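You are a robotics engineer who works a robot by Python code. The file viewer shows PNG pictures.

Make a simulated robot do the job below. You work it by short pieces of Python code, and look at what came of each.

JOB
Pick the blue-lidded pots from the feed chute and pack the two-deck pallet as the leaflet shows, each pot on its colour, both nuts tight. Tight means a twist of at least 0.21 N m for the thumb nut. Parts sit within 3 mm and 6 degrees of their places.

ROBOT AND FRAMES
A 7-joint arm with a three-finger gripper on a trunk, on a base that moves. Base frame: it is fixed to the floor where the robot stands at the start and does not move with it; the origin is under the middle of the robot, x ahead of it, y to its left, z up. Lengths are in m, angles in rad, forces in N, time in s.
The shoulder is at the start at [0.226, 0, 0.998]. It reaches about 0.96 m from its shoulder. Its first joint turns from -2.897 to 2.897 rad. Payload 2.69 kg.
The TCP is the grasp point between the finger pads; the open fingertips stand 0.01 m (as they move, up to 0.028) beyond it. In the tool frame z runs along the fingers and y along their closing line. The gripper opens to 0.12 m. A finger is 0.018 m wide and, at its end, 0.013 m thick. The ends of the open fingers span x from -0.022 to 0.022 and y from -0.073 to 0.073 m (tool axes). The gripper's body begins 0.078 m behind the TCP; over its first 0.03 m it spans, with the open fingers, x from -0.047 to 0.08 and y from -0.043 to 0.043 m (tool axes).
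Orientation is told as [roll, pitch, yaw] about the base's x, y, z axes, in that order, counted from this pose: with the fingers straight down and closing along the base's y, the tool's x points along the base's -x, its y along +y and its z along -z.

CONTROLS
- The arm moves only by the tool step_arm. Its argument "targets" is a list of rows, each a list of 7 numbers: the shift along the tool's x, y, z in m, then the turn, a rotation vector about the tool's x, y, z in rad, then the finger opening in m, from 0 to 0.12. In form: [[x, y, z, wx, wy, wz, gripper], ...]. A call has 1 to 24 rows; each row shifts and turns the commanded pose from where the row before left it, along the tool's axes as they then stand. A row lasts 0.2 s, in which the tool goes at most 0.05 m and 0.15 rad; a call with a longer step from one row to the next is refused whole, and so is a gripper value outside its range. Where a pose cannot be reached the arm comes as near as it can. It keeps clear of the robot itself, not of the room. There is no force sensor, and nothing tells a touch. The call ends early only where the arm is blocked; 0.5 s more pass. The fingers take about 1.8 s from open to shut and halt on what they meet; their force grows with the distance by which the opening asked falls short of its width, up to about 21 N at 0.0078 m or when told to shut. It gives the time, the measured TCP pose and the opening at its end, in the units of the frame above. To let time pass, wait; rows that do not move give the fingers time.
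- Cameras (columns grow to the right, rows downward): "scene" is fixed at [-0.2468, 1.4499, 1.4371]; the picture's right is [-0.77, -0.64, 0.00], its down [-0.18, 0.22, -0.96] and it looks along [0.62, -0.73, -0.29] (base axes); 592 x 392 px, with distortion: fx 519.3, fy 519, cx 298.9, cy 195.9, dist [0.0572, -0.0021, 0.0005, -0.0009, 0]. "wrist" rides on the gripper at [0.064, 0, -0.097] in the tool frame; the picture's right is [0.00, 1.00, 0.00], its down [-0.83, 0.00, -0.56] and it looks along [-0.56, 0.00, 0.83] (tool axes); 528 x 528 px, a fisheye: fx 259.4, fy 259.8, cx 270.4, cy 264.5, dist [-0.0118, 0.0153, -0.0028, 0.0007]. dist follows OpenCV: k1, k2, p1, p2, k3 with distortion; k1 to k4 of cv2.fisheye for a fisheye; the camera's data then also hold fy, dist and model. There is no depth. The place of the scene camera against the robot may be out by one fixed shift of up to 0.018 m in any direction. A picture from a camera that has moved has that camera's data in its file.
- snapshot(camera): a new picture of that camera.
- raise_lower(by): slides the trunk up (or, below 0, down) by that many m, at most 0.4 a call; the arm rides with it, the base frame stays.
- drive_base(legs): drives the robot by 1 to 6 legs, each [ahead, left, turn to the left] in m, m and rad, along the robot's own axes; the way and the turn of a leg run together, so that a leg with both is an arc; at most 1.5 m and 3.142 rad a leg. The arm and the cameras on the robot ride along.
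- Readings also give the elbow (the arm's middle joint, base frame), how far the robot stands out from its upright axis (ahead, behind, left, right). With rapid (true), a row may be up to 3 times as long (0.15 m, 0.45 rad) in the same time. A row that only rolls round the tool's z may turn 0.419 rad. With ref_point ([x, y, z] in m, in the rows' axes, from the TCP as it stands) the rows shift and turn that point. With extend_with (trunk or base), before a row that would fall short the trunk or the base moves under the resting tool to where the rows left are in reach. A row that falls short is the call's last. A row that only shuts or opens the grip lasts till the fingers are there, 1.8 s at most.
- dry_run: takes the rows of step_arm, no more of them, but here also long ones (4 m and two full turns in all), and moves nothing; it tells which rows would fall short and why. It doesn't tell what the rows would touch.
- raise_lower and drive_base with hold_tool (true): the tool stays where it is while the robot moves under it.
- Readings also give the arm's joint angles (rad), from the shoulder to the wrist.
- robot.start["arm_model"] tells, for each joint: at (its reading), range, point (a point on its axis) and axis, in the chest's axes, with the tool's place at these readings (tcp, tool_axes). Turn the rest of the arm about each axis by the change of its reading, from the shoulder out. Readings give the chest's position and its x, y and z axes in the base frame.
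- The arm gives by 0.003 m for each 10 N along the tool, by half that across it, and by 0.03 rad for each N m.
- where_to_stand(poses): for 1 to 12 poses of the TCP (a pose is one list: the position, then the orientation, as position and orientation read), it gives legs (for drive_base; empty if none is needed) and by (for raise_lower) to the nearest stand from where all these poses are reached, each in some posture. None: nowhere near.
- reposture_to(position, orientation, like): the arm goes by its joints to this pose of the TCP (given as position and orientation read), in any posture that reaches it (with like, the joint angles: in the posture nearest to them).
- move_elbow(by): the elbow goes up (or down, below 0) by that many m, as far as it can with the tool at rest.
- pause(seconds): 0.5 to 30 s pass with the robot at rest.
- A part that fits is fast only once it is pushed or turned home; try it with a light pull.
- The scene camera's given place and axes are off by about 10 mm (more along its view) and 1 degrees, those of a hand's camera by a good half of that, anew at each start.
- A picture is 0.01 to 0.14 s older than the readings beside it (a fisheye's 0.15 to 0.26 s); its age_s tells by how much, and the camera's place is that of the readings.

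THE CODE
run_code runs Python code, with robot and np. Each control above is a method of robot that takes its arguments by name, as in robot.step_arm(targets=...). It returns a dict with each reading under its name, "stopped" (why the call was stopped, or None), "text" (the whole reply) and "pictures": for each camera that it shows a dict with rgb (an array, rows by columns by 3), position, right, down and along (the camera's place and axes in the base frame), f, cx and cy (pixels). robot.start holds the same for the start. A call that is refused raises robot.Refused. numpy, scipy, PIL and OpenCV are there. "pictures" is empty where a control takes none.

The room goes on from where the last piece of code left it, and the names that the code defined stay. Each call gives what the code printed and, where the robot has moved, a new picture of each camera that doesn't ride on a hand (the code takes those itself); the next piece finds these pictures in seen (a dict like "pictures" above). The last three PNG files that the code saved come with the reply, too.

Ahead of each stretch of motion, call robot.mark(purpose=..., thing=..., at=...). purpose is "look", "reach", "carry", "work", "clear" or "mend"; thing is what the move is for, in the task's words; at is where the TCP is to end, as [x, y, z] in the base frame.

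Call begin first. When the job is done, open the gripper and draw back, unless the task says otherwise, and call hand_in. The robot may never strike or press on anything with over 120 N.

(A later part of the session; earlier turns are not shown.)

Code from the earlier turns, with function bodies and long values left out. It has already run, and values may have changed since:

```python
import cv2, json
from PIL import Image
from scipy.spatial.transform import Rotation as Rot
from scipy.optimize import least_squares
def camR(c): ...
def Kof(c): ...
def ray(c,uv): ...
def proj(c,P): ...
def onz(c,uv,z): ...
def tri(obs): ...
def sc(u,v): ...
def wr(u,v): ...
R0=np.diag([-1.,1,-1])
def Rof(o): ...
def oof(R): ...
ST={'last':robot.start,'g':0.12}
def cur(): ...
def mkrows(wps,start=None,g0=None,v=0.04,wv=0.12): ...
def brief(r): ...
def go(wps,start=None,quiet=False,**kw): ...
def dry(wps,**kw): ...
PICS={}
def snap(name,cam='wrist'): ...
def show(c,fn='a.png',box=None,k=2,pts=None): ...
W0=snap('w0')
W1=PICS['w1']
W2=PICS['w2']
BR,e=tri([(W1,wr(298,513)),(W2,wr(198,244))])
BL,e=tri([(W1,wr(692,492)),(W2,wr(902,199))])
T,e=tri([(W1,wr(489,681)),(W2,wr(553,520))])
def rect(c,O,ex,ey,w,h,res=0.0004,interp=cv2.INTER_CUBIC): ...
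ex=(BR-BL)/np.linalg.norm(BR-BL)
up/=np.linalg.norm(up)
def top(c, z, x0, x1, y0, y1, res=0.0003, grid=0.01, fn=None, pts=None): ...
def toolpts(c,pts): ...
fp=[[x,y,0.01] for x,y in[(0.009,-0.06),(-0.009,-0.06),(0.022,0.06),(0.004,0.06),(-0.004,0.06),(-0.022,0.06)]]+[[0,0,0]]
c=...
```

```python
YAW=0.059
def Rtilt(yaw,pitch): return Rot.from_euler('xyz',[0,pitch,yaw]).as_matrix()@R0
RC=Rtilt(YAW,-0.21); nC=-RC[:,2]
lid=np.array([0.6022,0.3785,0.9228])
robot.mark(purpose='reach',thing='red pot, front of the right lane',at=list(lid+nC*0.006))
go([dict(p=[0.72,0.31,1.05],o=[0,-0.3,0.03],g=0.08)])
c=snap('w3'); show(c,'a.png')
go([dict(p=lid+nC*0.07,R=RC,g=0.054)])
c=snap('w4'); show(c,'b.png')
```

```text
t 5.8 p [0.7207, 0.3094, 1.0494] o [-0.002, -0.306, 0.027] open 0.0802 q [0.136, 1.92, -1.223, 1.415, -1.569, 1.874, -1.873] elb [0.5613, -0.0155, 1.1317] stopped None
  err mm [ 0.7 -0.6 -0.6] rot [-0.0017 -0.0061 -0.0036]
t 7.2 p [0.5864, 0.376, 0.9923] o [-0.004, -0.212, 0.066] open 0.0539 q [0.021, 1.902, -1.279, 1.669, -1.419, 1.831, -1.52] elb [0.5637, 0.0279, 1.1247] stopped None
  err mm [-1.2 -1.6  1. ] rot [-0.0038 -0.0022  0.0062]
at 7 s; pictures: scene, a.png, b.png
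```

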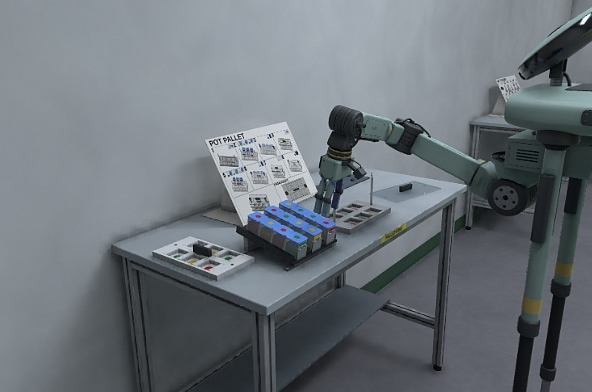

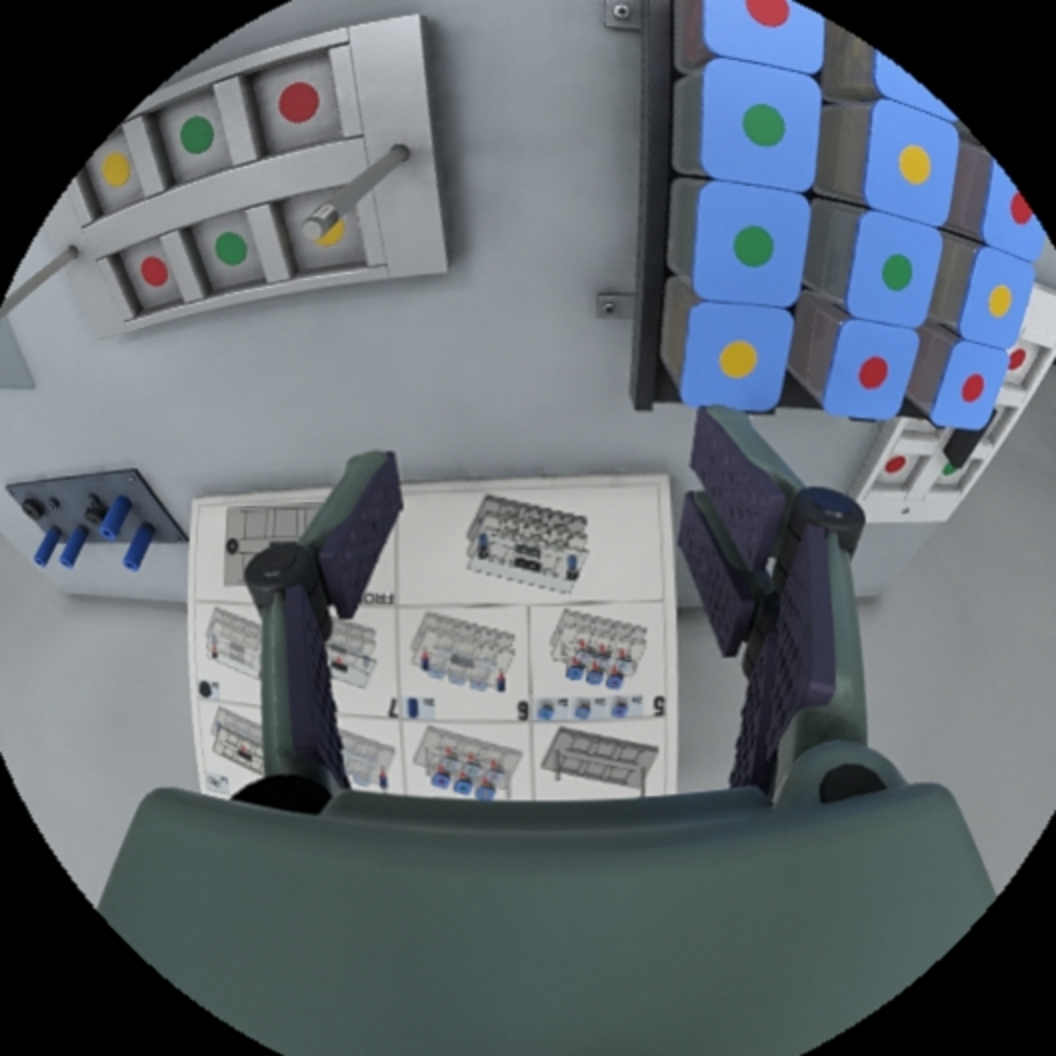

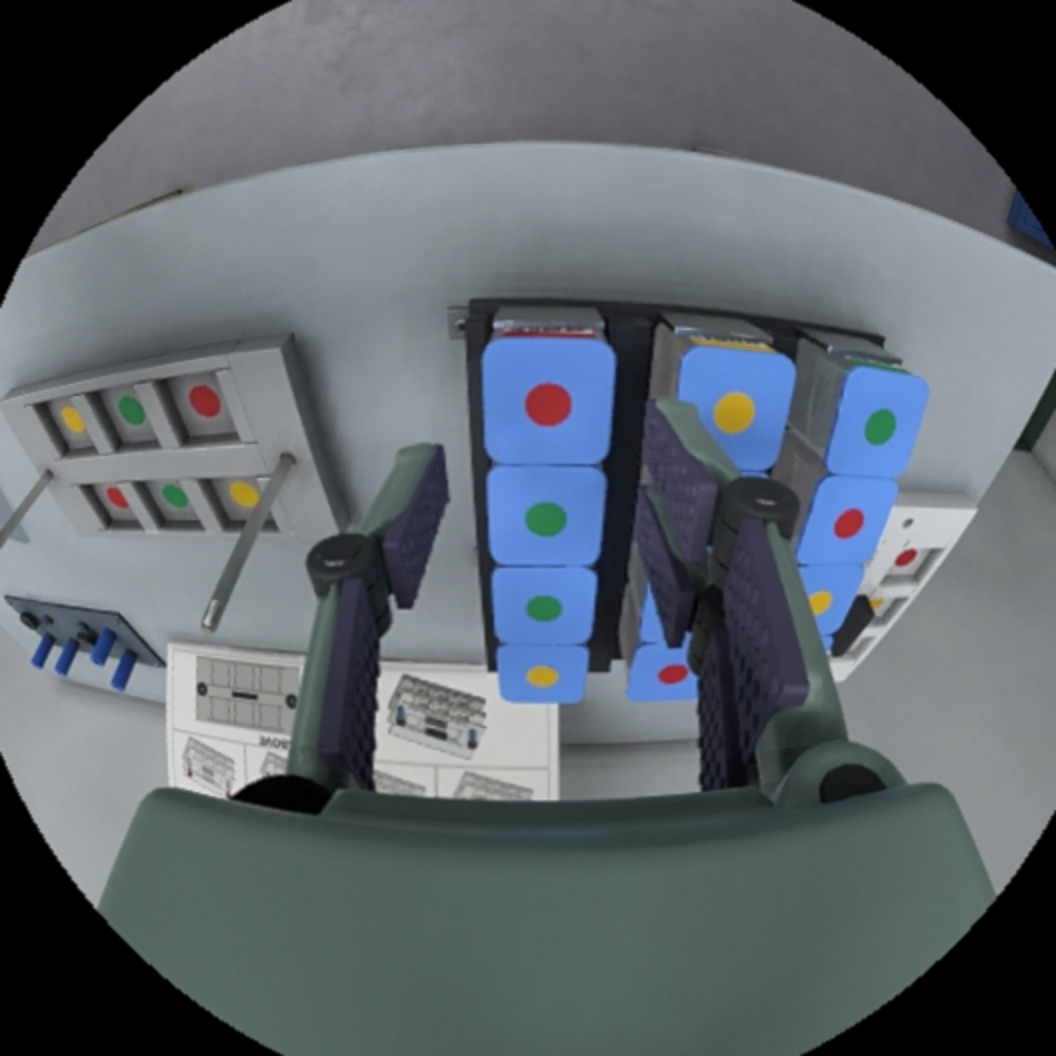

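```python
def colmask(a,col):
    h=cv2.cvtColor(a,cv2.COLOR_RGB2HSV).astype(float); H=h[...,0]*2; S=h[...,1]/255; V=h[...,2]
    if col=='r': return ((H<20)|(H>325))&(S>0.38)&(V>50)
    if col=='y': return (H>30)&(H<70)&(S>0.38)&(V>60)
    if col=='g': return (H>110)&(H<178)&(S>0.35)&(V>40)
def finddot(c,P,n,col,rad,win=0.02):
    n=np.array(n,float); ex=np.cross([0,1,0],n); ex/=np.linalg.norm(ex); ey=np.cross(n,ex); res=0.0002
    uv=proj(c,P)[0]
    if np.hypot(uv[0]-c['cx'],uv[1]-c['cy'])>275 or min(uv)<8 or max(uv)>520: return None
    O=P-win*ex-win*ey; a=rect(c,O,ex,ey,2*win,2*win,res,cv2.INTER_LINEAR)
    m=colmask(a,col).astype(np.uint8); N,lab,st,ce=cv2.connectedComponentsWithStats(m)
    if N<2: return None
    i=1+np.argmax(st[1:,4]); area=st[i,4]*res**2; r=np.sqrt(area/np.pi)
    if abs(r/rad-1)>0.14: return None
    ys,xs=np.nonzero(lab==i); ev=np.linalg.eigvalsh(np.cov(xs,ys))
    if np.sqrt(ev[1]/ev[0])>1.16: return None
    Q=O+ce[i,0]*res*ex+ce[i,1]*res*ey
    return proj(c,Q)[0],r
PT={}
L={0:'rggy',1:'yygr',2:'gryr'}
for l in range(3):
    for k in range(4):
        PT['L%d%d'%(l,k)]=dict(P=np.array([0.6022,0.3785,0.9228])+l*np.array([-0.004,0.0662,0])+k*np.array([0.1357,0.0076,0.0289])/3,n=nC,col=L[l][k],rad=0.008)
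for i,row in enumerate(['rgy','ygr']):
    for j in range(3):
        PT['B%d%d'%(i,j)]=dict(P=np.array([0.6457,0.1871,0.852])+i*np.array([0.0729,0.0040,0])+j*np.array([0.0039,-0.0628,0]),n=[0,0,1],col=row[j],rad=0.011)
OBS=[]
for nm in ['w0','w1','w3','w4']:
    c=PICS[nm]; out=[]
    for k,d in PT.items():
        f=finddot(c,d['P'],d['n'],d['col'],d['rad'])
        if f is not None: OBS.append((nm,k,f[0])); out.append('%s %.1f %s'%(k,f[1]*1e3,np.round(f[0]-proj(c,d['P'])[0],1)))
    print(nm,out)
CT=np.array([0.064,0,-0.097]); 
a_=np.arctan2(0.5565,0.8308); CRt=np.array([[0,1,0],[-np.cos(a_),0,-np.sin(a_)],[-np.sin(a_),0,np.cos(a_)]])
for nm,c in PICS.items():
    R=Rof(c['ori']); print(nm,(c['position']-c['tcp'])@R, Rot.from_matrix((camR(c)@R).T@CRt).as_rotvec(),c['ori'],c['tcp'])
```

```text
w0 ['B00 10.2 [-0.1  0.1]', 'B01 9.6 [0.1 0. ]', 'B10 11.0 [-0.1 -0.2]', 'B12 10.1 [ 0.2 -0.2]']
w1 ['L00 7.1 [0.2 0.1]', 'L01 7.0 [0.1 0.1]', 'B00 10.5 [-0.3  0.4]', 'B01 10.0 [-0.   0.2]', 'B02 10.8 [ 0. -0.]', 'B10 11.1 [-0.4  0.1]', 'B11 10.1 [-0.1 -0.1]', 'B12 10.6 [-0.1 -0.3]']
w3 ['L01 7.6 [ 4.3 -7.1]', 'L02 7.5 [ 3.9 -5.9]', 'L03 7.3 [ 3.3 -4.7]', 'L11 7.3 [ 5.2 -5.1]', 'L12 7.3 [ 4.7 -4.5]', 'L13 7.3 [ 4.1 -3.8]', 'L22 6.9 [ 4.5 -3.3]', 'L23 7.0 [ 3.9 -3.1]', 'B00 10.5 [-1.8 -6.2]', 'B01 10.2 [-2.4 -5.8]', 'B02 10.9 [-2.9 -5.4]', 'B11 10.2 [-2.1 -5.3]', 'B12 10.6 [-2.6 -5. ]']
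w4 ['L00 7.5 [ 2.2 -4.4]', 'L01 7.3 [ 2.  -3.5]', 'L02 7.0 [ 1.8 -2.9]', 'L10 7.3 [ 3.  -3.8]', 'L13 6.9 [ 2.2 -2.5]', 'L20 7.2 [ 2.9 -3.2]', 'L21 7.1 [ 2.8 -3. ]', 'B00 10.6 [ 0.5 -2.8]', 'B01 10.1 [ 0.4 -2.8]', 'B02 10.6 [-0.  -2.6]', 'B10 11.0 [ 0.4 -2.9]', 'B11 10.0 [ 0.4 -2.8]', 'B12 9.9 [-0.  -2.6]']
w0 [ 0.0642 -0.0009 -0.0967] [ 0.0014 -0.0004 -0.0053] [-0.001  0.     0.   ] [0.3571 0.3471 1.1109]
w1 [ 0.0632 -0.0004 -0.0957] [ 0.0016  0.0004 -0.0012] [ 0.001 -0.345 -0.001] [0.6201 0.2611 1.1112]
w2 [ 0.0645 -0.0002 -0.0953] [ 0.0008  0.0002 -0.0029] [ 0.002 -0.65  -0.001] [0.8889 0.2002 1.0599]
w3 [ 0.0639 -0.001  -0.0981] [-0.0003  0.0017 -0.006 ] [-0.002 -0.306  0.027] [0.7207 0.3094 1.0494]
w4 [ 0.0628  0.0005 -0.0963] [-0.0013  0.0033 -0.0046] [-0.004 -0.212  0.066] [0.5864 0.376  0.9923]
at 7 s; pictures: none, as the robot has not moved
```

```python
def toolpose(c,src):
    if src=='tcp': return c['tcp'],Rof(c['ori'])
    Rc=camR(c); u,_,vt=np.linalg.svd(Rc); Rc=u@vt
    R=Rc.T@CRt; p=c['position']-R@CT
    if src=='cam': return p,R
    R2=Rof(c['ori']); Rm=R@Rot.from_rotvec(Rot.from_matrix(R.T@R2).as_rotvec()/2).as_matrix()
    return (p+c['tcp'])/2,Rm
def mkcam(c,p,R,he):
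    d=dict(c); d['position']=p+R@(CT+he[:3]); M=CRt@Rot.from_rotvec(he[3:6]).as_matrix().T@R.T
    d['right'],d['down'],d['along']=M; d['tp']=p; d['tR']=R; return d
def ba(obs,src,sp=0.0006,sr=0.002,spx=0.25,fing=None,verbose=True):
    names=sorted({o[0] for o in obs}); cnt={}
    for o in obs: cnt[o[1]]=cnt.get(o[1],0)+1
    keys=[k for k in cnt if cnt[k]>1]; obs=[o for o in obs if o[1] in keys]
    tp={n:toolpose(PICS[n],src) for n in names}
    idx={n:([keys.index(o[1]) for o in obs if o[0]==n],np.array([o[2] for o in obs if o[0]==n])) for n in names}
    def unpack(x):
        he=x[:6]; D=x[6:6+6*len(names)].reshape(-1,6); P=x[6+6*len(names):].reshape(-1,3)
        cams={n:mkcam(PICS[n],tp[n][0]+D[i,:3],Rot.from_rotvec(D[i,3:]).as_matrix()@tp[n][1],he) for i,n in enumerate(names)}
        return he,D,P,cams
    def f(x):
        he,D,P,cams=unpack(x); r=[he[:3]/0.005,he[3:]/0.01,(D[:,:3]/sp).ravel(),(D[:,3:]/sr).ravel()]
        for n in names:
            if len(idx[n][0]): r.append(((proj(cams[n],P[idx[n][0]])-idx[n][1])/spx).ravel())
        if fing is not None: r.append(fing(he))
        return np.concatenate(r)
    x0=np.r_[np.zeros(6+6*len(names)),np.concatenate([PT[k]['P'] for k in keys])]
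    s=least_squares(f,x0,x_scale=1e-3,loss='soft_l1',f_scale=2); he,D,P,cams=unpack(s.x)
    cov=np.linalg.inv(s.jac.T@s.jac)
    if verbose:
        print(src,'cost',round(s.cost,1),'n',len(s.fun)-len(x0),'he',he,'sd',np.sqrt(np.diag(cov))[:6]); print(np.round(D*1e3,1))
    return he,dict(zip(keys,P)),cams
for src in('cam','tcp','avg'): he,P,cams=ba(OBS,src)
for k in P: print(k,P[k])
```

```text
cam cost 22.3 n 30 he [ 0.0065 -0.0034 -0.0025 -0.002   0.0027 -0.0007] sd [0.0053 0.0053 0.0047 0.0061 0.0052 0.0033]
[[-0.1 -0.  -0.2  0.1  1.  -0.1]
 [-1.9  0.7  0.1  1.5  3.5  0.1]
 [ 1.5 -0.  -1.6  1.4 -4.6  1. ]
 [ 0.2 -0.7  1.9 -3.7 -0.7 -0.5]]
tcp cost 13.3 n 30 he [ 0.0053 -0.0033 -0.0036  0.0057  0.005  -0.0057] sd [0.0049 0.0052 0.0046 0.0056 0.0045 0.0032]
[[-0.1 -0.1 -0.  -0.7  0.3 -0.5]
 [-1.2  0.6 -0.1  2.2  3.2 -1.1]
 [ 0.7 -0.4 -0.6  0.6 -3.5  2.8]
 [ 0.3 -0.   0.9 -2.6 -0.2 -0.1]]
avg cost 16.7 n 30 he [ 0.0061 -0.0034 -0.003   0.0018  0.0037 -0.0033] sd [0.0051 0.0053 0.0046 0.0058 0.0048 0.0032]
[[-0.1 -0.1 -0.1 -0.2  0.7 -0.3]
 [-1.5  0.7 -0.   1.9  3.5 -0.5]
 [ 1.1 -0.2 -1.   1.  -4.1  1.8]
 [ 0.3 -0.3  1.4 -3.2 -0.5 -0.3]]
B00 [0.6333 0.1857 0.8587]
B01 [0.6367 0.1245 0.8592]
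B10 [0.7048 0.1895 0.8579]
B12 [0.7109 0.0677 0.8596]
L00 [0.5906 0.3746 0.9275]
L01 [0.6354 0.3773 0.9367]
B02 [0.64   0.0638 0.8604]
B11 [0.7079 0.1285 0.8585]
L02 [0.6803 0.3799 0.9456]
L13 [0.7215 0.4482 0.9542]
at 7 s; pictures: none, as the robot has not moved
```

```python
for i in range(3):
    r=robot.snapshot(camera='wrist'); c=snap('w4b'); print(r['clock'],c['age_s'],c['tcp'],c['ori'],c['position'],c['along'])
    out=[]
    for k,d in PT.items():
        f=finddot(c,d['P'],d['n'],d['col'],0.0073 if k[0]=='L' else 0.0105); g=finddot(PICS['w4'],d['P'],d['n'],d['col'],0.0073 if k[0]=='L' else 0.0105)
        if f is not None and g is not None: out.append('%s %s'%(k,np.round(f[0]-g[0],1)))
    print(out)
c=PICS['w4'];print(c['age_s'],c['tcp'],c['ori'],c['position'],c['along']); print(ST['cmd'][0],oof(ST['cmd'][1]))
print(r['text'])
```

```text
Traceback (most recent call last):
  File "code13", line 3, in <module>
    r=robot.snapshot(camera='wrist'); c=snap('w4b'); print(r['clock'],c['age_s'],c['tcp'],c['ori'],c['position'],c['along'])
                                                           ~^^^^^^^^^
KeyError: 'clock'
at 7 s; pictures: none, as the robot has not moved
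```

```python
print(r.keys(), r['text'])
for i in range(3):
    c=snap('w4b'); print(c['age_s'],c['tcp'],c['ori'],c['position'],c['along'],c['right'])
    out=[]
    for k,d in PT.items():
        f=finddot(c,d['P'],d['n'],d['col'],0.0073 if k[0]=='L' else 0.0105); g=finddot(PICS['w4'],d['P'],d['n'],d['col'],0.0073 if k[0]=='L' else 0.0105)
        if f is not None and g is not None: out.append('%s %s'%(k,np.round(f[0]-g[0],1)))
    print(out)
c=PICS['w4'];print(c['age_s'],c['tcp'],c['ori'],c['position'],c['along'],c['right']); print(ST['cmd'][0],oof(ST['cmd'][1]))
```

```text
dict_keys(['stopped', 'text', 'taken', 'pictures']) taken
0.229 [0.5864 0.376  0.9923] [-0.004 -0.212  0.066] [0.5049 0.3715 1.0732] [ 0.715   0.0476 -0.6975] [-0.0699  0.9976 -0.0036]
['L00 [-0.  0.]', 'L01 [0. 0.]', 'L02 [-0.  0.]', 'L03 [-0. -0.]', 'L10 [-0. -0.]', 'L13 [ 0. -0.]', 'L20 [-0. -0.]', 'L21 [ 0. -0.]', 'B00 [ 0. -0.]', 'B01 [ 0. -0.]', 'B02 [-0. -0.]', 'B10 [-0. -0.]', 'B11 [-0. -0.]', 'B12 [0. 0.]']
0.229 [0.5864 0.376  0.9923] [-0.004 -0.212  0.066] [0.5049 0.3715 1.0732] [ 0.715   0.0476 -0.6975] [-0.0699  0.9976 -0.0036]
['L00 [-0.  0.]', 'L01 [-0.  0.]', 'L02 [ 0. -0.]', 'L03 [-0.  0.]', 'L10 [-0. -0.]', 'L13 [ 0. -0.]', 'L20 [ 0. -0.]', 'L21 [ 0. -0.]', 'B00 [-0. -0.]', 'B01 [ 0. -0.]', 'B02 [-0. -0.]', 'B10 [-0. -0.]', 'B11 [-0.  0.]', 'B12 [ 0. -0.]']
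0.229 [0.5864 0.376  0.9923] [-0.004 -0.212  0.066] [0.5049 0.3715 1.0732] [ 0.715   0.0476 -0.6975] [-0.0699  0.9976 -0.0036]
['L00 [0. 0.]', 'L01 [0. 0.]', 'L02 [-0.  0.]', 'L03 [-0.  0.]', 'L10 [-0. -0.]', 'L13 [ 0. -0.]', 'L20 [ 0. -0.]', 'L21 [ 0. -0.]', 'B00 [0. 0.]', 'B01 [ 0. -0.]', 'B02 [0. 0.]', 'B10 [-0.  0.]', 'B11 [-0.  0.]', 'B12 [0. 0.]']
0.229 [0.5864 0.376  0.9923] [-0.004 -0.212  0.066] [0.5049 0.3715 1.0732] [ 0.715   0.0476 -0.6975] [-0.0699  0.9976 -0.0036]
[0.5876 0.3776 0.9913] [ 0.    -0.21   0.059]
at 7 s; pictures: none, as the robot has not moved
```

```python
for i in range(2):
    r=robot.pause(seconds=0.5); brief(r); ST['last']=r
    c=snap('w4b' if i==0 else 'w4c'); print(c['age_s'],c['tcp'],c['ori'],c['position'],c['along'],c['right'])
    out=[]
    for k,d in PT.items():
        f=finddot(c,d['P'],d['n'],d['col'],0.0073 if k[0]=='L' else 0.0105); g=finddot(PICS['w4'],d['P'],d['n'],d['col'],0.0073 if k[0]=='L' else 0.0105)
        if f is not None and g is not None: out.append('%s %s'%(k,np.round(f[0]-g[0],1)))
    print(out)
print(r['text'])
```

```text
t 7.7 p [0.5871, 0.3755, 0.9918] o [0.002, -0.208, 0.066] open 0.0539 q [0.024, 1.899, -1.276, 1.669, -1.417, 1.829, -1.522] elb [0.5651, 0.0257, 1.1221] stopped None
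0.204 [0.5871 0.3755 0.9918] [ 0.002 -0.208  0.066] [0.5054 0.3715 1.073 ] [ 0.7138  0.0515 -0.6985] [-0.0701  0.9975  0.0019]
['L00 [-3.   5.8]', 'L01 [-2.7  5.1]', 'L02 [-2.4  4.3]', 'L03 [-2.2  3.7]', 'L10 [-3.3  5. ]', 'L13 [-2.4  3.4]', 'L20 [-3.2  4.2]', 'L21 [-3.   3.8]', 'B00 [-1.7  4.4]', 'B01 [-1.5  4.3]', 'B02 [-1.4  4.1]', 'B10 [-1.6  4. ]', 'B11 [-1.5  3.9]', 'B12 [-1.3  3.7]']
t 8.2 p [0.5871, 0.3755, 0.9918] o [0.002, -0.208, 0.066] open 0.0539 q [0.024, 1.899, -1.276, 1.667, -1.417, 1.829, -1.524] elb [0.5651, 0.0257, 1.1221] stopped None
0.212 [0.5871 0.3755 0.9918] [ 0.002 -0.208  0.066] [0.5055 0.3714 1.0731] [ 0.7138  0.0515 -0.6985] [-0.0701  0.9975  0.0018]
['L00 [-2.9  5.5]', 'L01 [-2.5  4.8]', 'L02 [-2.2  4.1]', 'L03 [-2.1  3.5]', 'L10 [-3.2  4.8]', 'L13 [-2.3  3.3]', 'L20 [-3.1  3.9]', 'L21 [-2.9  3.6]', 'B00 [-1.7  4.3]', 'B01 [-1.5  4.2]', 'B02 [-1.4  4. ]', 'B10 [-1.6  3.9]', 'B11 [-1.4  3.9]', 'B12 [-1.4  3.6]']
clock: 8.2
position: [0.5871, 0.3755, 0.9918]
orientation: [0.002, -0.208, 0.066]
opening: 0.0539
joint angles: [0.024, 1.899, -1.276, 1.667, -1.417, 1.829, -1.524]
elbow: [0.5651, 0.0257, 1.1221]
trunk travel left (down, up): [-0.575, 0.038]
robot x, y, heading: [0.0005, 0.0028, -0.002]
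stands out: [0.633, 0.306, 0.424, 0.306]
chest position: [0.125, 0.0, 0.9979]
chest axes: [[1.0, 0.0, 0.0], [0.0, 1.0, 0.0], [0.0, 0.0, 1.0]]
at 8 s; pictures: scene
```

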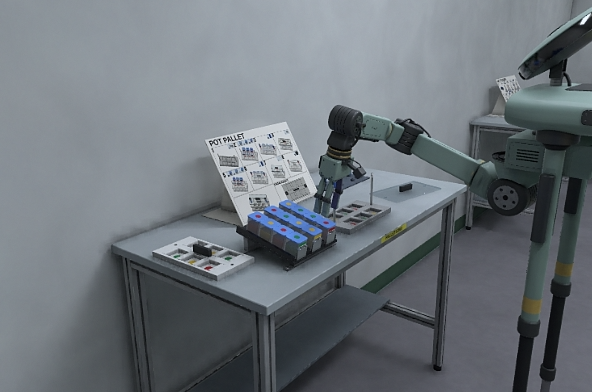

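```python
def zoom(c,box,k,fn,pts=None,gain=1.0,step=10):
    a=c['rgb'][box[1]:box[3],box[0]:box[2]].astype(float)
    a=(255*np.clip(a/255*1.0,0,1)**(1/gain)).astype(np.uint8)
    a=cv2.resize(a,None,fx=k,fy=k,interpolation=cv2.INTER_CUBIC)
    for u in range(-(-box[0]//step)*step,box[2],step):
        x=int((u-box[0]+.5)*k-.5); cv2.line(a,(x,0),(x,7),(255,255,0),1); cv2.putText(a,str(u),(x-12,19),0,0.38,(255,255,0),1)
    for v in range(-(-box[1]//step)*step,box[3],step):
        y=int((v-box[1]+.5)*k-.5); cv2.line(a,(0,y),(7,y),(255,255,0),1); cv2.putText(a,str(v),(9,y+4),0,0.38,(255,255,0),1)
    if pts is not None:
        for u,v in pts: cv2.circle(a,(int(round(((u-box[0]+.5)*k-.5)*16)),int(round(((v-box[1]+.5)*k-.5)*16))),26,(255,0,255),-1,cv2.LINE_AA,4)
    if fn: Image.fromarray(a).save(fn)
    return a
a=zoom(W2,(90,200,180,360),7,None,gain=1.6); b=zoom(W2,(370,200,460,360),7,None,gain=1.6)
Image.fromarray(np.hstack([a,b])).save('a.png')
c=PICS['w4c']
a=zoom(c,(150,180,240,340),7,None,gain=1.6); b=zoom(c,(305,180,395,340),7,None,gain=1.6)
Image.fromarray(np.hstack([a,b])).save('b.png')
```

```text
at 8 s; pictures: a.png, b.png
```

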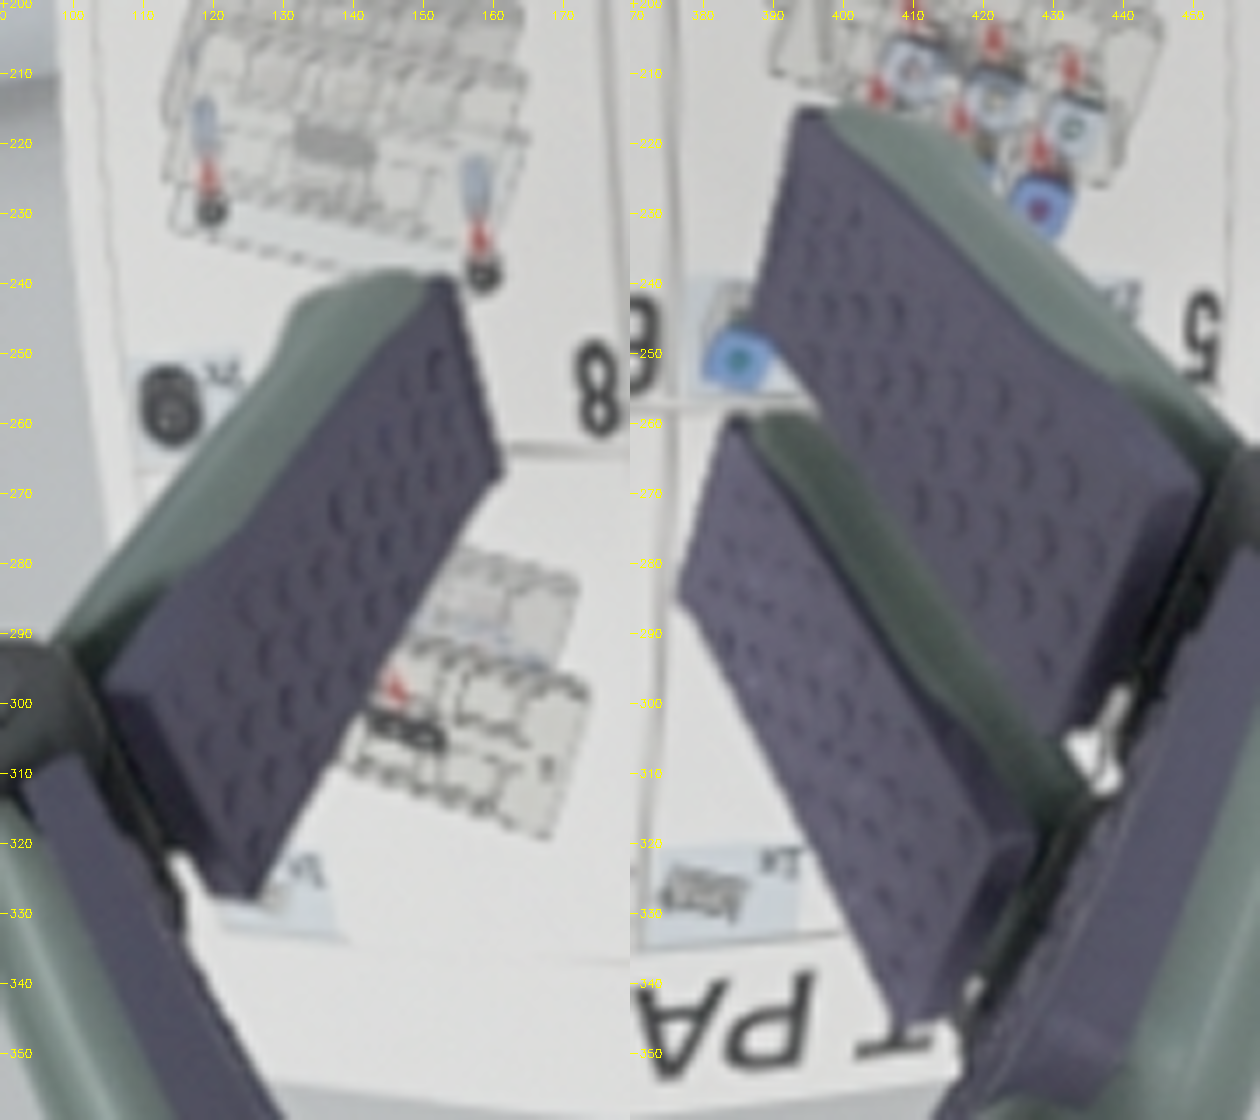

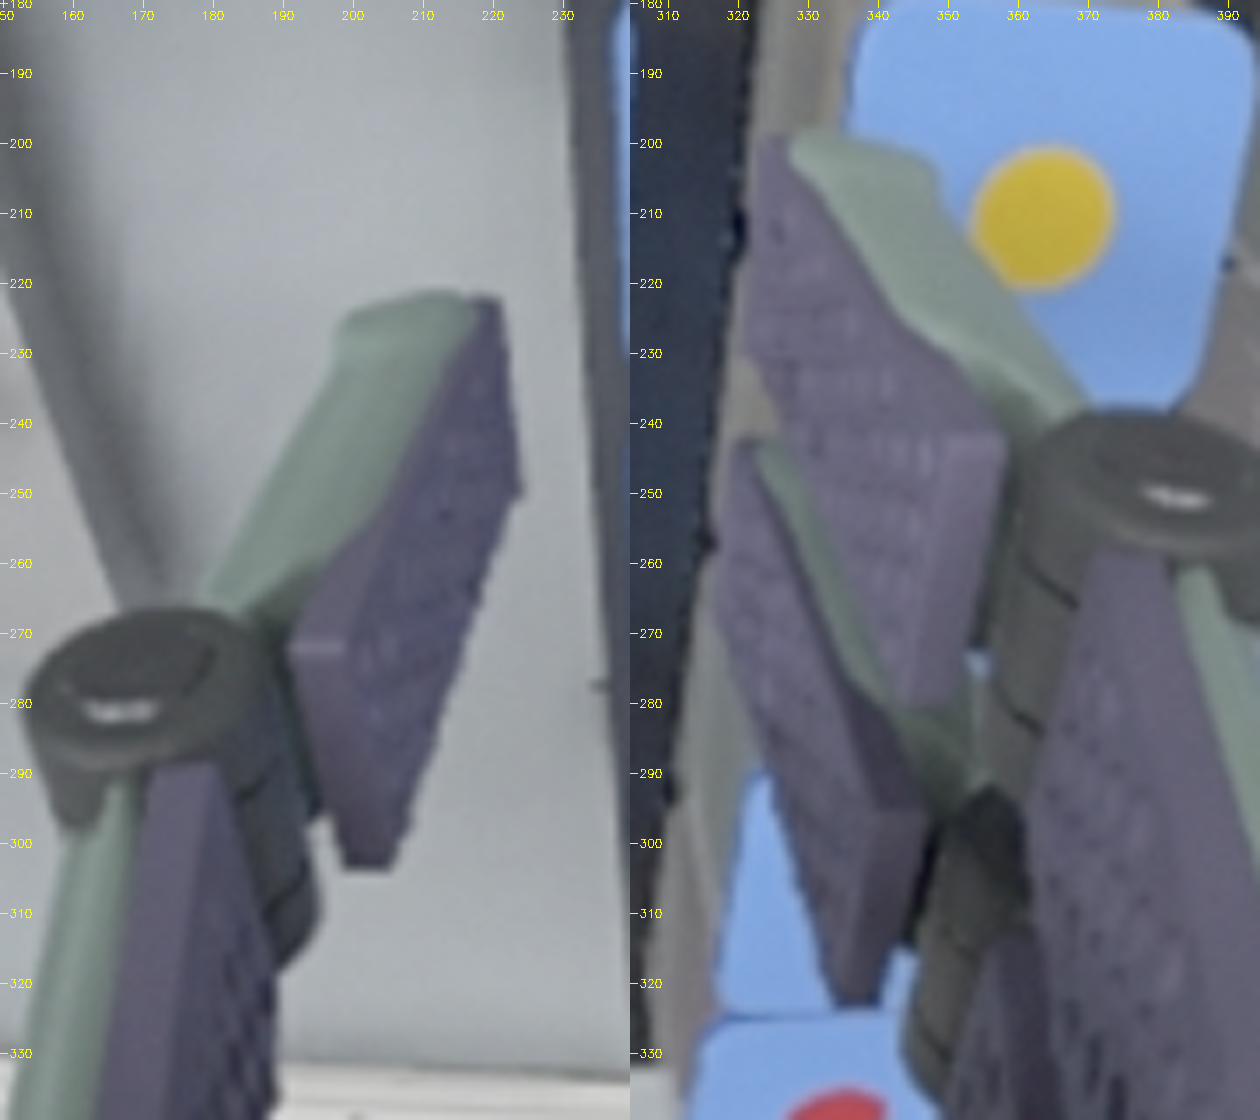

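```python
FO=[(0.12,-1,0,1,0,(154.6,239.3)),(0.12,-1,0,-1,0,(161.7,267.0)),(0.12,-1,0,1,1,(111.0,298.4)),(0.12,-1,0,-1,1,(126.4,328.4)),
(0.12,1,1,1,0,(393.1,214.9)),(0.12,1,1,-1,0,(387.0,245.6)),(0.12,1,1,1,1,(446.0,269.6)),(0.12,1,-1,1,0,(383.0,259.1)),(0.12,1,-1,-1,0,(376.3,285.0)),(0.12,1,-1,1,1,(422.4,319.3)),(0.12,1,-1,-1,1,(407.7,346.7)),
(0.0539,-1,0,1,0,(221.1,222.0)),(0.0539,-1,0,-1,0,(224.3,250.0)),(0.0539,-1,0,1,1,(198.9,272.1)),(0.0539,-1,0,-1,1,(205.6,303.9)),
(0.0539,1,1,1,0,(322.7,198.9)),(0.0539,1,1,-1,0,(320.6,230.3)),(0.0539,1,1,1,1,(349.3,242.1)),(0.0539,1,-1,1,0,(319.6,242.4)),(0.0539,1,-1,-1,0,(316.1,267.4)),(0.0539,1,-1,1,1,(339.3,295.6)),(0.0539,1,-1,-1,1,(333.9,323.1))]
def fres(x):
    he=x[:6]; hw,off,dy,z0,z1,Lp=x[6:12]
    cam=mkcam(W0,np.zeros(3),np.eye(3),he)
    P=[[f*off+e*hw,s*(o/2+dy),(z0 if o>0.1 else z1)-b*Lp] for o,s,f,e,b,uv in FO]
    r=(proj(cam,P)-np.array([f[5] for f in FO])).ravel()/0.5
    return np.r_[r,(hw-0.009)/0.0005,(off-0.013)/0.0003,dy/0.001,(z0-0.01)/0.0007,(z1-0.027)/0.002]
s=least_squares(lambda x:np.r_[fres(x),x[:3]/0.005,x[3:6]/0.01],np.r_[np.zeros(6),0.009,0.013,0,0.01,0.027,0.04],x_scale=1e-3)
cov=np.linalg.inv(s.jac.T@s.jac); print(s.x,'\n',np.sqrt(np.diag(cov)),s.cost); print(np.round(s.fun[:44].reshape(-1,2)*.5,1).T)
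HEf=s.x[:6]; Lf=np.linalg.cholesky(np.linalg.inv(cov[:6,:6])).T
```

```text
[ 0.0011 -0.0011 -0.0066 -0.0053  0.0203  0.0022  0.0087  0.0128  0.0015  0.01    0.0282  0.0486] 
 [0.0003 0.0004 0.0009 0.0021 0.0029 0.0019 0.0001 0.0001 0.0002 0.0007 0.0007 0.0003] 73.82510931719497
[[-0.5 -0.8 -0.1 -0.7  0.  -0.4 -1.9  0.4  0.4 -0.4  0.6 -0.9 -1.3  1.8  1.4  1.5  1.  -0.8  0.7  1.5 -0.4 -1. ]
 [-0.6 -0.4 -0.4  1.6  0.4 -0.2 -1.3 -0.6 -1.1  1.   0.9  0.3 -0.5 -0.7  0.5  1.4 -0.9  0.1 -0.3 -0.2 -0.1  1. ]]
at 8 s; pictures: none, as the robot has not moved
```

```python
def fres(x):
    he=x[:6]; hw,off,dy,z0,z1,Lp,dy1,t0,t1=x[6:15]
    cam=mkcam(W0,np.zeros(3),np.eye(3),he)
    P=[[f*off+e*hw,s*(o/2+(dy+b*t0 if o>0.1 else dy1+b*t1)),(z0 if o>0.1 else z1)-b*Lp] for o,s,f,e,b,uv in FO]
    r=(proj(cam,P)-np.array([f[5] for f in FO])).ravel()/0.5
    return np.r_[r,(hw-0.009)/0.0005,(off-0.013)/0.0003,dy/0.001,dy1/0.001,t0/0.002,t1/0.002,(z0-0.01)/0.0007,(z1-0.027)/0.001]
s=least_squares(lambda x:np.r_[fres(x),x[:3]/0.005,x[3:6]/0.01],np.r_[np.zeros(6),0.009,0.013,0,0.01,0.027,0.04,0,0,0],x_scale=1e-3)
cov=np.linalg.inv(s.jac.T@s.jac); print(s.x,'\n',np.sqrt(np.diag(cov)),s.cost); print(np.round(s.fun[:44].reshape(-1,2)*.5,1).T)
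HEf=s.x[:6]; Lf=np.linalg.cholesky(np.linalg.inv(cov[:6,:6])).T
STALE={'w1','w2','w3','w4'}
def ba(obs,src='avg',sp=0.0006,sr=0.002,spx=0.2,fing=None,verbose=True,extra=None):
    cnt={}
    for o in obs: cnt[o[1]]=cnt.get(o[1],0)+1
    keys=[k for k in cnt if cnt[k]>1]; obs=[o for o in obs if o[1] in keys]; names=sorted({o[0] for o in obs})
    tp={n:toolpose(PICS[n],src) for n in names}; wt=np.array([[7. if n in STALE else 1.] for n in names])
    idx={n:([keys.index(o[1]) for o in obs if o[0]==n],np.array([o[2] for o in obs if o[0]==n]),np.array([[o[3] if len(o)>3 else spx] for o in obs if o[0]==n])) for n in names}
    def unpack(x):
        he=x[:6]; D=x[6:6+6*len(names)].reshape(-1,6); P=x[6+6*len(names):].reshape(-1,3)
        cams={n:mkcam(PICS[n],tp[n][0]+D[i,:3],Rot.from_rotvec(D[i,3:]).as_matrix()@tp[n][1],he) for i,n in enumerate(names)}
        return he,D,P,cams
    def f(x):
        he,D,P,cams=unpack(x); r=[he[:3]/0.005,he[3:]/0.01,(D[:,:3]/sp/wt).ravel(),(D[:,3:]/sr/wt).ravel()]
        for n in names: r.append(((proj(cams[n],P[idx[n][0]])-idx[n][1])/idx[n][2]).ravel())
        if fing is not None: r.append(fing(he))
        if extra is not None: r.append(extra(dict(zip(keys,P))))
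        return np.concatenate(r)
    x0=np.r_[np.zeros(6+6*len(names)),np.concatenate([PT[k]['P'] for k in keys])]
    s=least_squares(f,x0,x_scale=1e-3,loss='soft_l1',f_scale=2); he,D,P,cams=unpack(s.x)
    cov=np.linalg.inv(s.jac.T@s.jac)
    if verbose:
        print(src,'cost',round(s.cost,1),'n',len(s.fun)-len(x0),'he',he,'sd',np.sqrt(np.diag(cov))[:6])
        for n,d in zip(names,D): print('  ',n,np.round(d*1e3,1))
    return he,dict(zip(keys,P)),cams
for k in PT: PT[k]['rad']=0.0072 if k[0]=='L' else 0.0105
OBS=[]
def addobs(nm,keys,c=None,pr=True):
    c=PICS[nm] if c is None else c; out=[]
    for k in keys:
        d=PT[k]; f=finddot(c,d['P'],d['n'],d['col'],d['rad'])
        if f is not None: OBS.append((nm,k,f[0])); out.append('%s%s'%(k,np.round(f[0]-proj(c,d['P'])[0],1)))
    if pr: print(nm,' '.join(out))
for nm in ['w0','w1','w3','w4c']: addobs(nm,list(PT),pr=False)
print(len(OBS))
def flat(P):
    z=np.array([P[k][2] for k in P if k[0]=='B']); return (z-z.mean())/0.0001
he,P,cams=ba(OBS,extra=flat)
he,P,cams=ba(OBS,fing=lambda he:Lf@(he-HEf)/1.5,extra=flat)
for k in sorted(P): print(k,P[k])
```

```text
[ 0.0036 -0.0001 -0.002   0.0005 -0.0116  0.007   0.0088  0.0129 -0.0001  0.0099  0.0273  0.0455  0.0001  0.002   0.0018] 
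 [0.0009 0.0004 0.0015 0.0023 0.0048 0.002  0.0001 0.0002 0.0007 0.0006 0.0006 0.0006 0.0003 0.0003 0.0002] 17.823997718692638
[[-0.1  0.3 -0.6 -0.6  0.6 -0.4 -1.   0.2 -0.2 -0.4  0.3  0.4  0.3  0.   0.3  0.6 -0.   0.3 -0.3  0.4  0.3 -0.5]
 [ 0.1  0.4 -0.3  0.6  0.2  0.2 -0.7 -0.  -0.4  0.5 -0.3  0.2 -0.2 -0.4  0.3  0.4 -1.1  0.4 -0.2  0.2 -0.2  0.3]]
50
avg cost 2.4 n 52 he [ 0.0003  0.0004 -0.0003 -0.0041 -0.0039  0.0007] sd [0.0044 0.005  0.0047 0.0042 0.004  0.0042]
   w0 [ 0.1 -0.   0.   0.1  0.  -0.2]
   w1 [ 0.2 -0.7 -0.9 -0.6  1.4 -2.1]
   w3 [  3.6  -1.9  -0.8   1.1 -13.6   1.9]
   w4c [-0.1  0.1  0.   0.   0.   0.2]
avg cost 4.0 n 58 he [ 0.0023 -0.0007 -0.0019 -0.003  -0.0038  0.0037] sd [0.001  0.0004 0.002  0.0023 0.0032 0.0022]
   w0 [-0.   0.2 -0.1  0.7  0.5  0.3]
   w1 [ 0.2 -0.9 -0.4 -1.5  1.6 -1.8]
   w3 [  3.6  -2.4  -0.4   0.3 -13.4   2.3]
   w4c [-0.  -0.1  0.1 -0.2 -0.   0.3]
B00 [0.6428 0.1866 0.8554]
B01 [0.6461 0.1246 0.8554]
B02 [0.6492 0.0625 0.8554]
B10 [0.715  0.1901 0.8554]
B11 [0.7182 0.1281 0.8554]
B12 [0.7212 0.0659 0.8554]
L00 [0.5995 0.377  0.9271]
L01 [0.6445 0.3793 0.9365]
L02 [0.6895 0.3816 0.9462]
L03 [0.7344 0.3839 0.9559]
L10 [0.5961 0.4429 0.9272]
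L11 [0.6412 0.4453 0.9366]
L12 [0.6861 0.4478 0.946 ]
L13 [0.731  0.4499 0.956 ]
L20 [0.593  0.5097 0.9264]
L21 [0.6378 0.5116 0.9366]
L22 [0.6827 0.5137 0.9463]
L23 [0.7275 0.5159 0.956 ]
at 8 s; pictures: none, as the robot has not moved
```

```python
HE=he
for k in P: PT[k]['P']=P[k]
CAMS=cams
YAW=0.051; RC=Rtilt(YAW,-0.2095); nC=-RC[:,2]; uC=-RC[:,0]; vC=RC[:,1]
RP=Rtilt(YAW,0); uP=-RP[:,0]; vP=RP[:,1]; ez=np.array([0,0,1.])
def view(c,O,u,v,hw,hh,res=0.0002,fn=None,step=0.005,gain=1.0,marks=None):
    # centred at O; picture right = v, down = u ; ticks in mm
    a=rect(c,O-hw*v-hh*u,v,u,2*hw,2*hh,res).copy()
    if gain!=1: a=(255*(a/255.)**(1/gain)).astype(np.uint8)
    for i in range(-int(hh/step),int(hh/step)+1):
        y=int(round((hh+i*step)/res)); cv2.line(a,(0,y),(8,y),(255,255,0),1)
        if i%2==0: cv2.putText(a,'%d'%round(i*step*1e3),(9,y+4),0,0.38,(255,255,0),1)
    for i in range(-int(hw/step),int(hw/step)+1):
        x=int(round((hw+i*step)/res)); cv2.line(a,(x,0),(x,8),(255,255,0),1)
        if i%2==0: cv2.putText(a,'%d'%round(i*step*1e3),(x-10,20),0,0.38,(255,255,0),1)
    if marks:
        for m in marks:
            if m[0]=='sq':
                _,du,dv,s=m; cv2.rectangle(a,(int(round((hw+dv-s/2)/res)),int(round((hh+du-s/2)/res))),(int(round((hw+dv+s/2)/res)),int(round((hh+du+s/2)/res))),(255,0,255),1)
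            if m[0]=='c':
                _,du,dv,s=m; cv2.circle(a,(int(round((hw+dv)/res*16)),int(round((hh+du)/res*16))),int(s/res*16),(255,0,255),1,cv2.LINE_AA,4)
    if fn: Image.fromarray(a).save(fn)
    return a
PC=np.mean([P[k] for k in P if k[0]=='B'],0); print(PC)
mk=[('sq',i*0.036,j*0.062,0.048) for i in(-1,1) for j in(-1,0,1)]+[('c',0,j*0.112,0.004) for j in(-1,1)]
a=view(cams['w1'],PC+ez*0.012,uP,vP,0.14,0.075,0.00025,marks=mk); b=view(cams['w3'],PC+ez*0.012,uP,vP,0.14,0.075,0.00025,marks=mk)
Image.fromarray(np.vstack([a,b])).save('a.png')
a=view(cams['w4c'],P['L00'],uC,vC,0.04,0.04,0.00015,marks=[('sq',0,0,0.046)])
b=view(cams['w4c'],P['L20']-vC*0.022-nC*0.025,-nC,uC,0.04,0.04,0.00015,gain=1.5)
d=view(cams['w0'],P['L10']-uC*0.022-nC*0.025,-nC,vC,0.04,0.04,0.00015,gain=1.5)
e=view(cams['w4c'],P['L10']-uC*0.022-nC*0.025,-nC,vC,0.04,0.04,0.00015,gain=1.5)
Image.fromarray(np.vstack([np.hstack([a,b]),np.hstack([d,e])])).save('b.png')
zoom(PICS['w4c'],(225,140,475,270),5,'c.png',gain=1.4)
```

```text
[0.6821 0.1263 0.8554]
at 8 s; pictures: a.png, b.png, c.png
```

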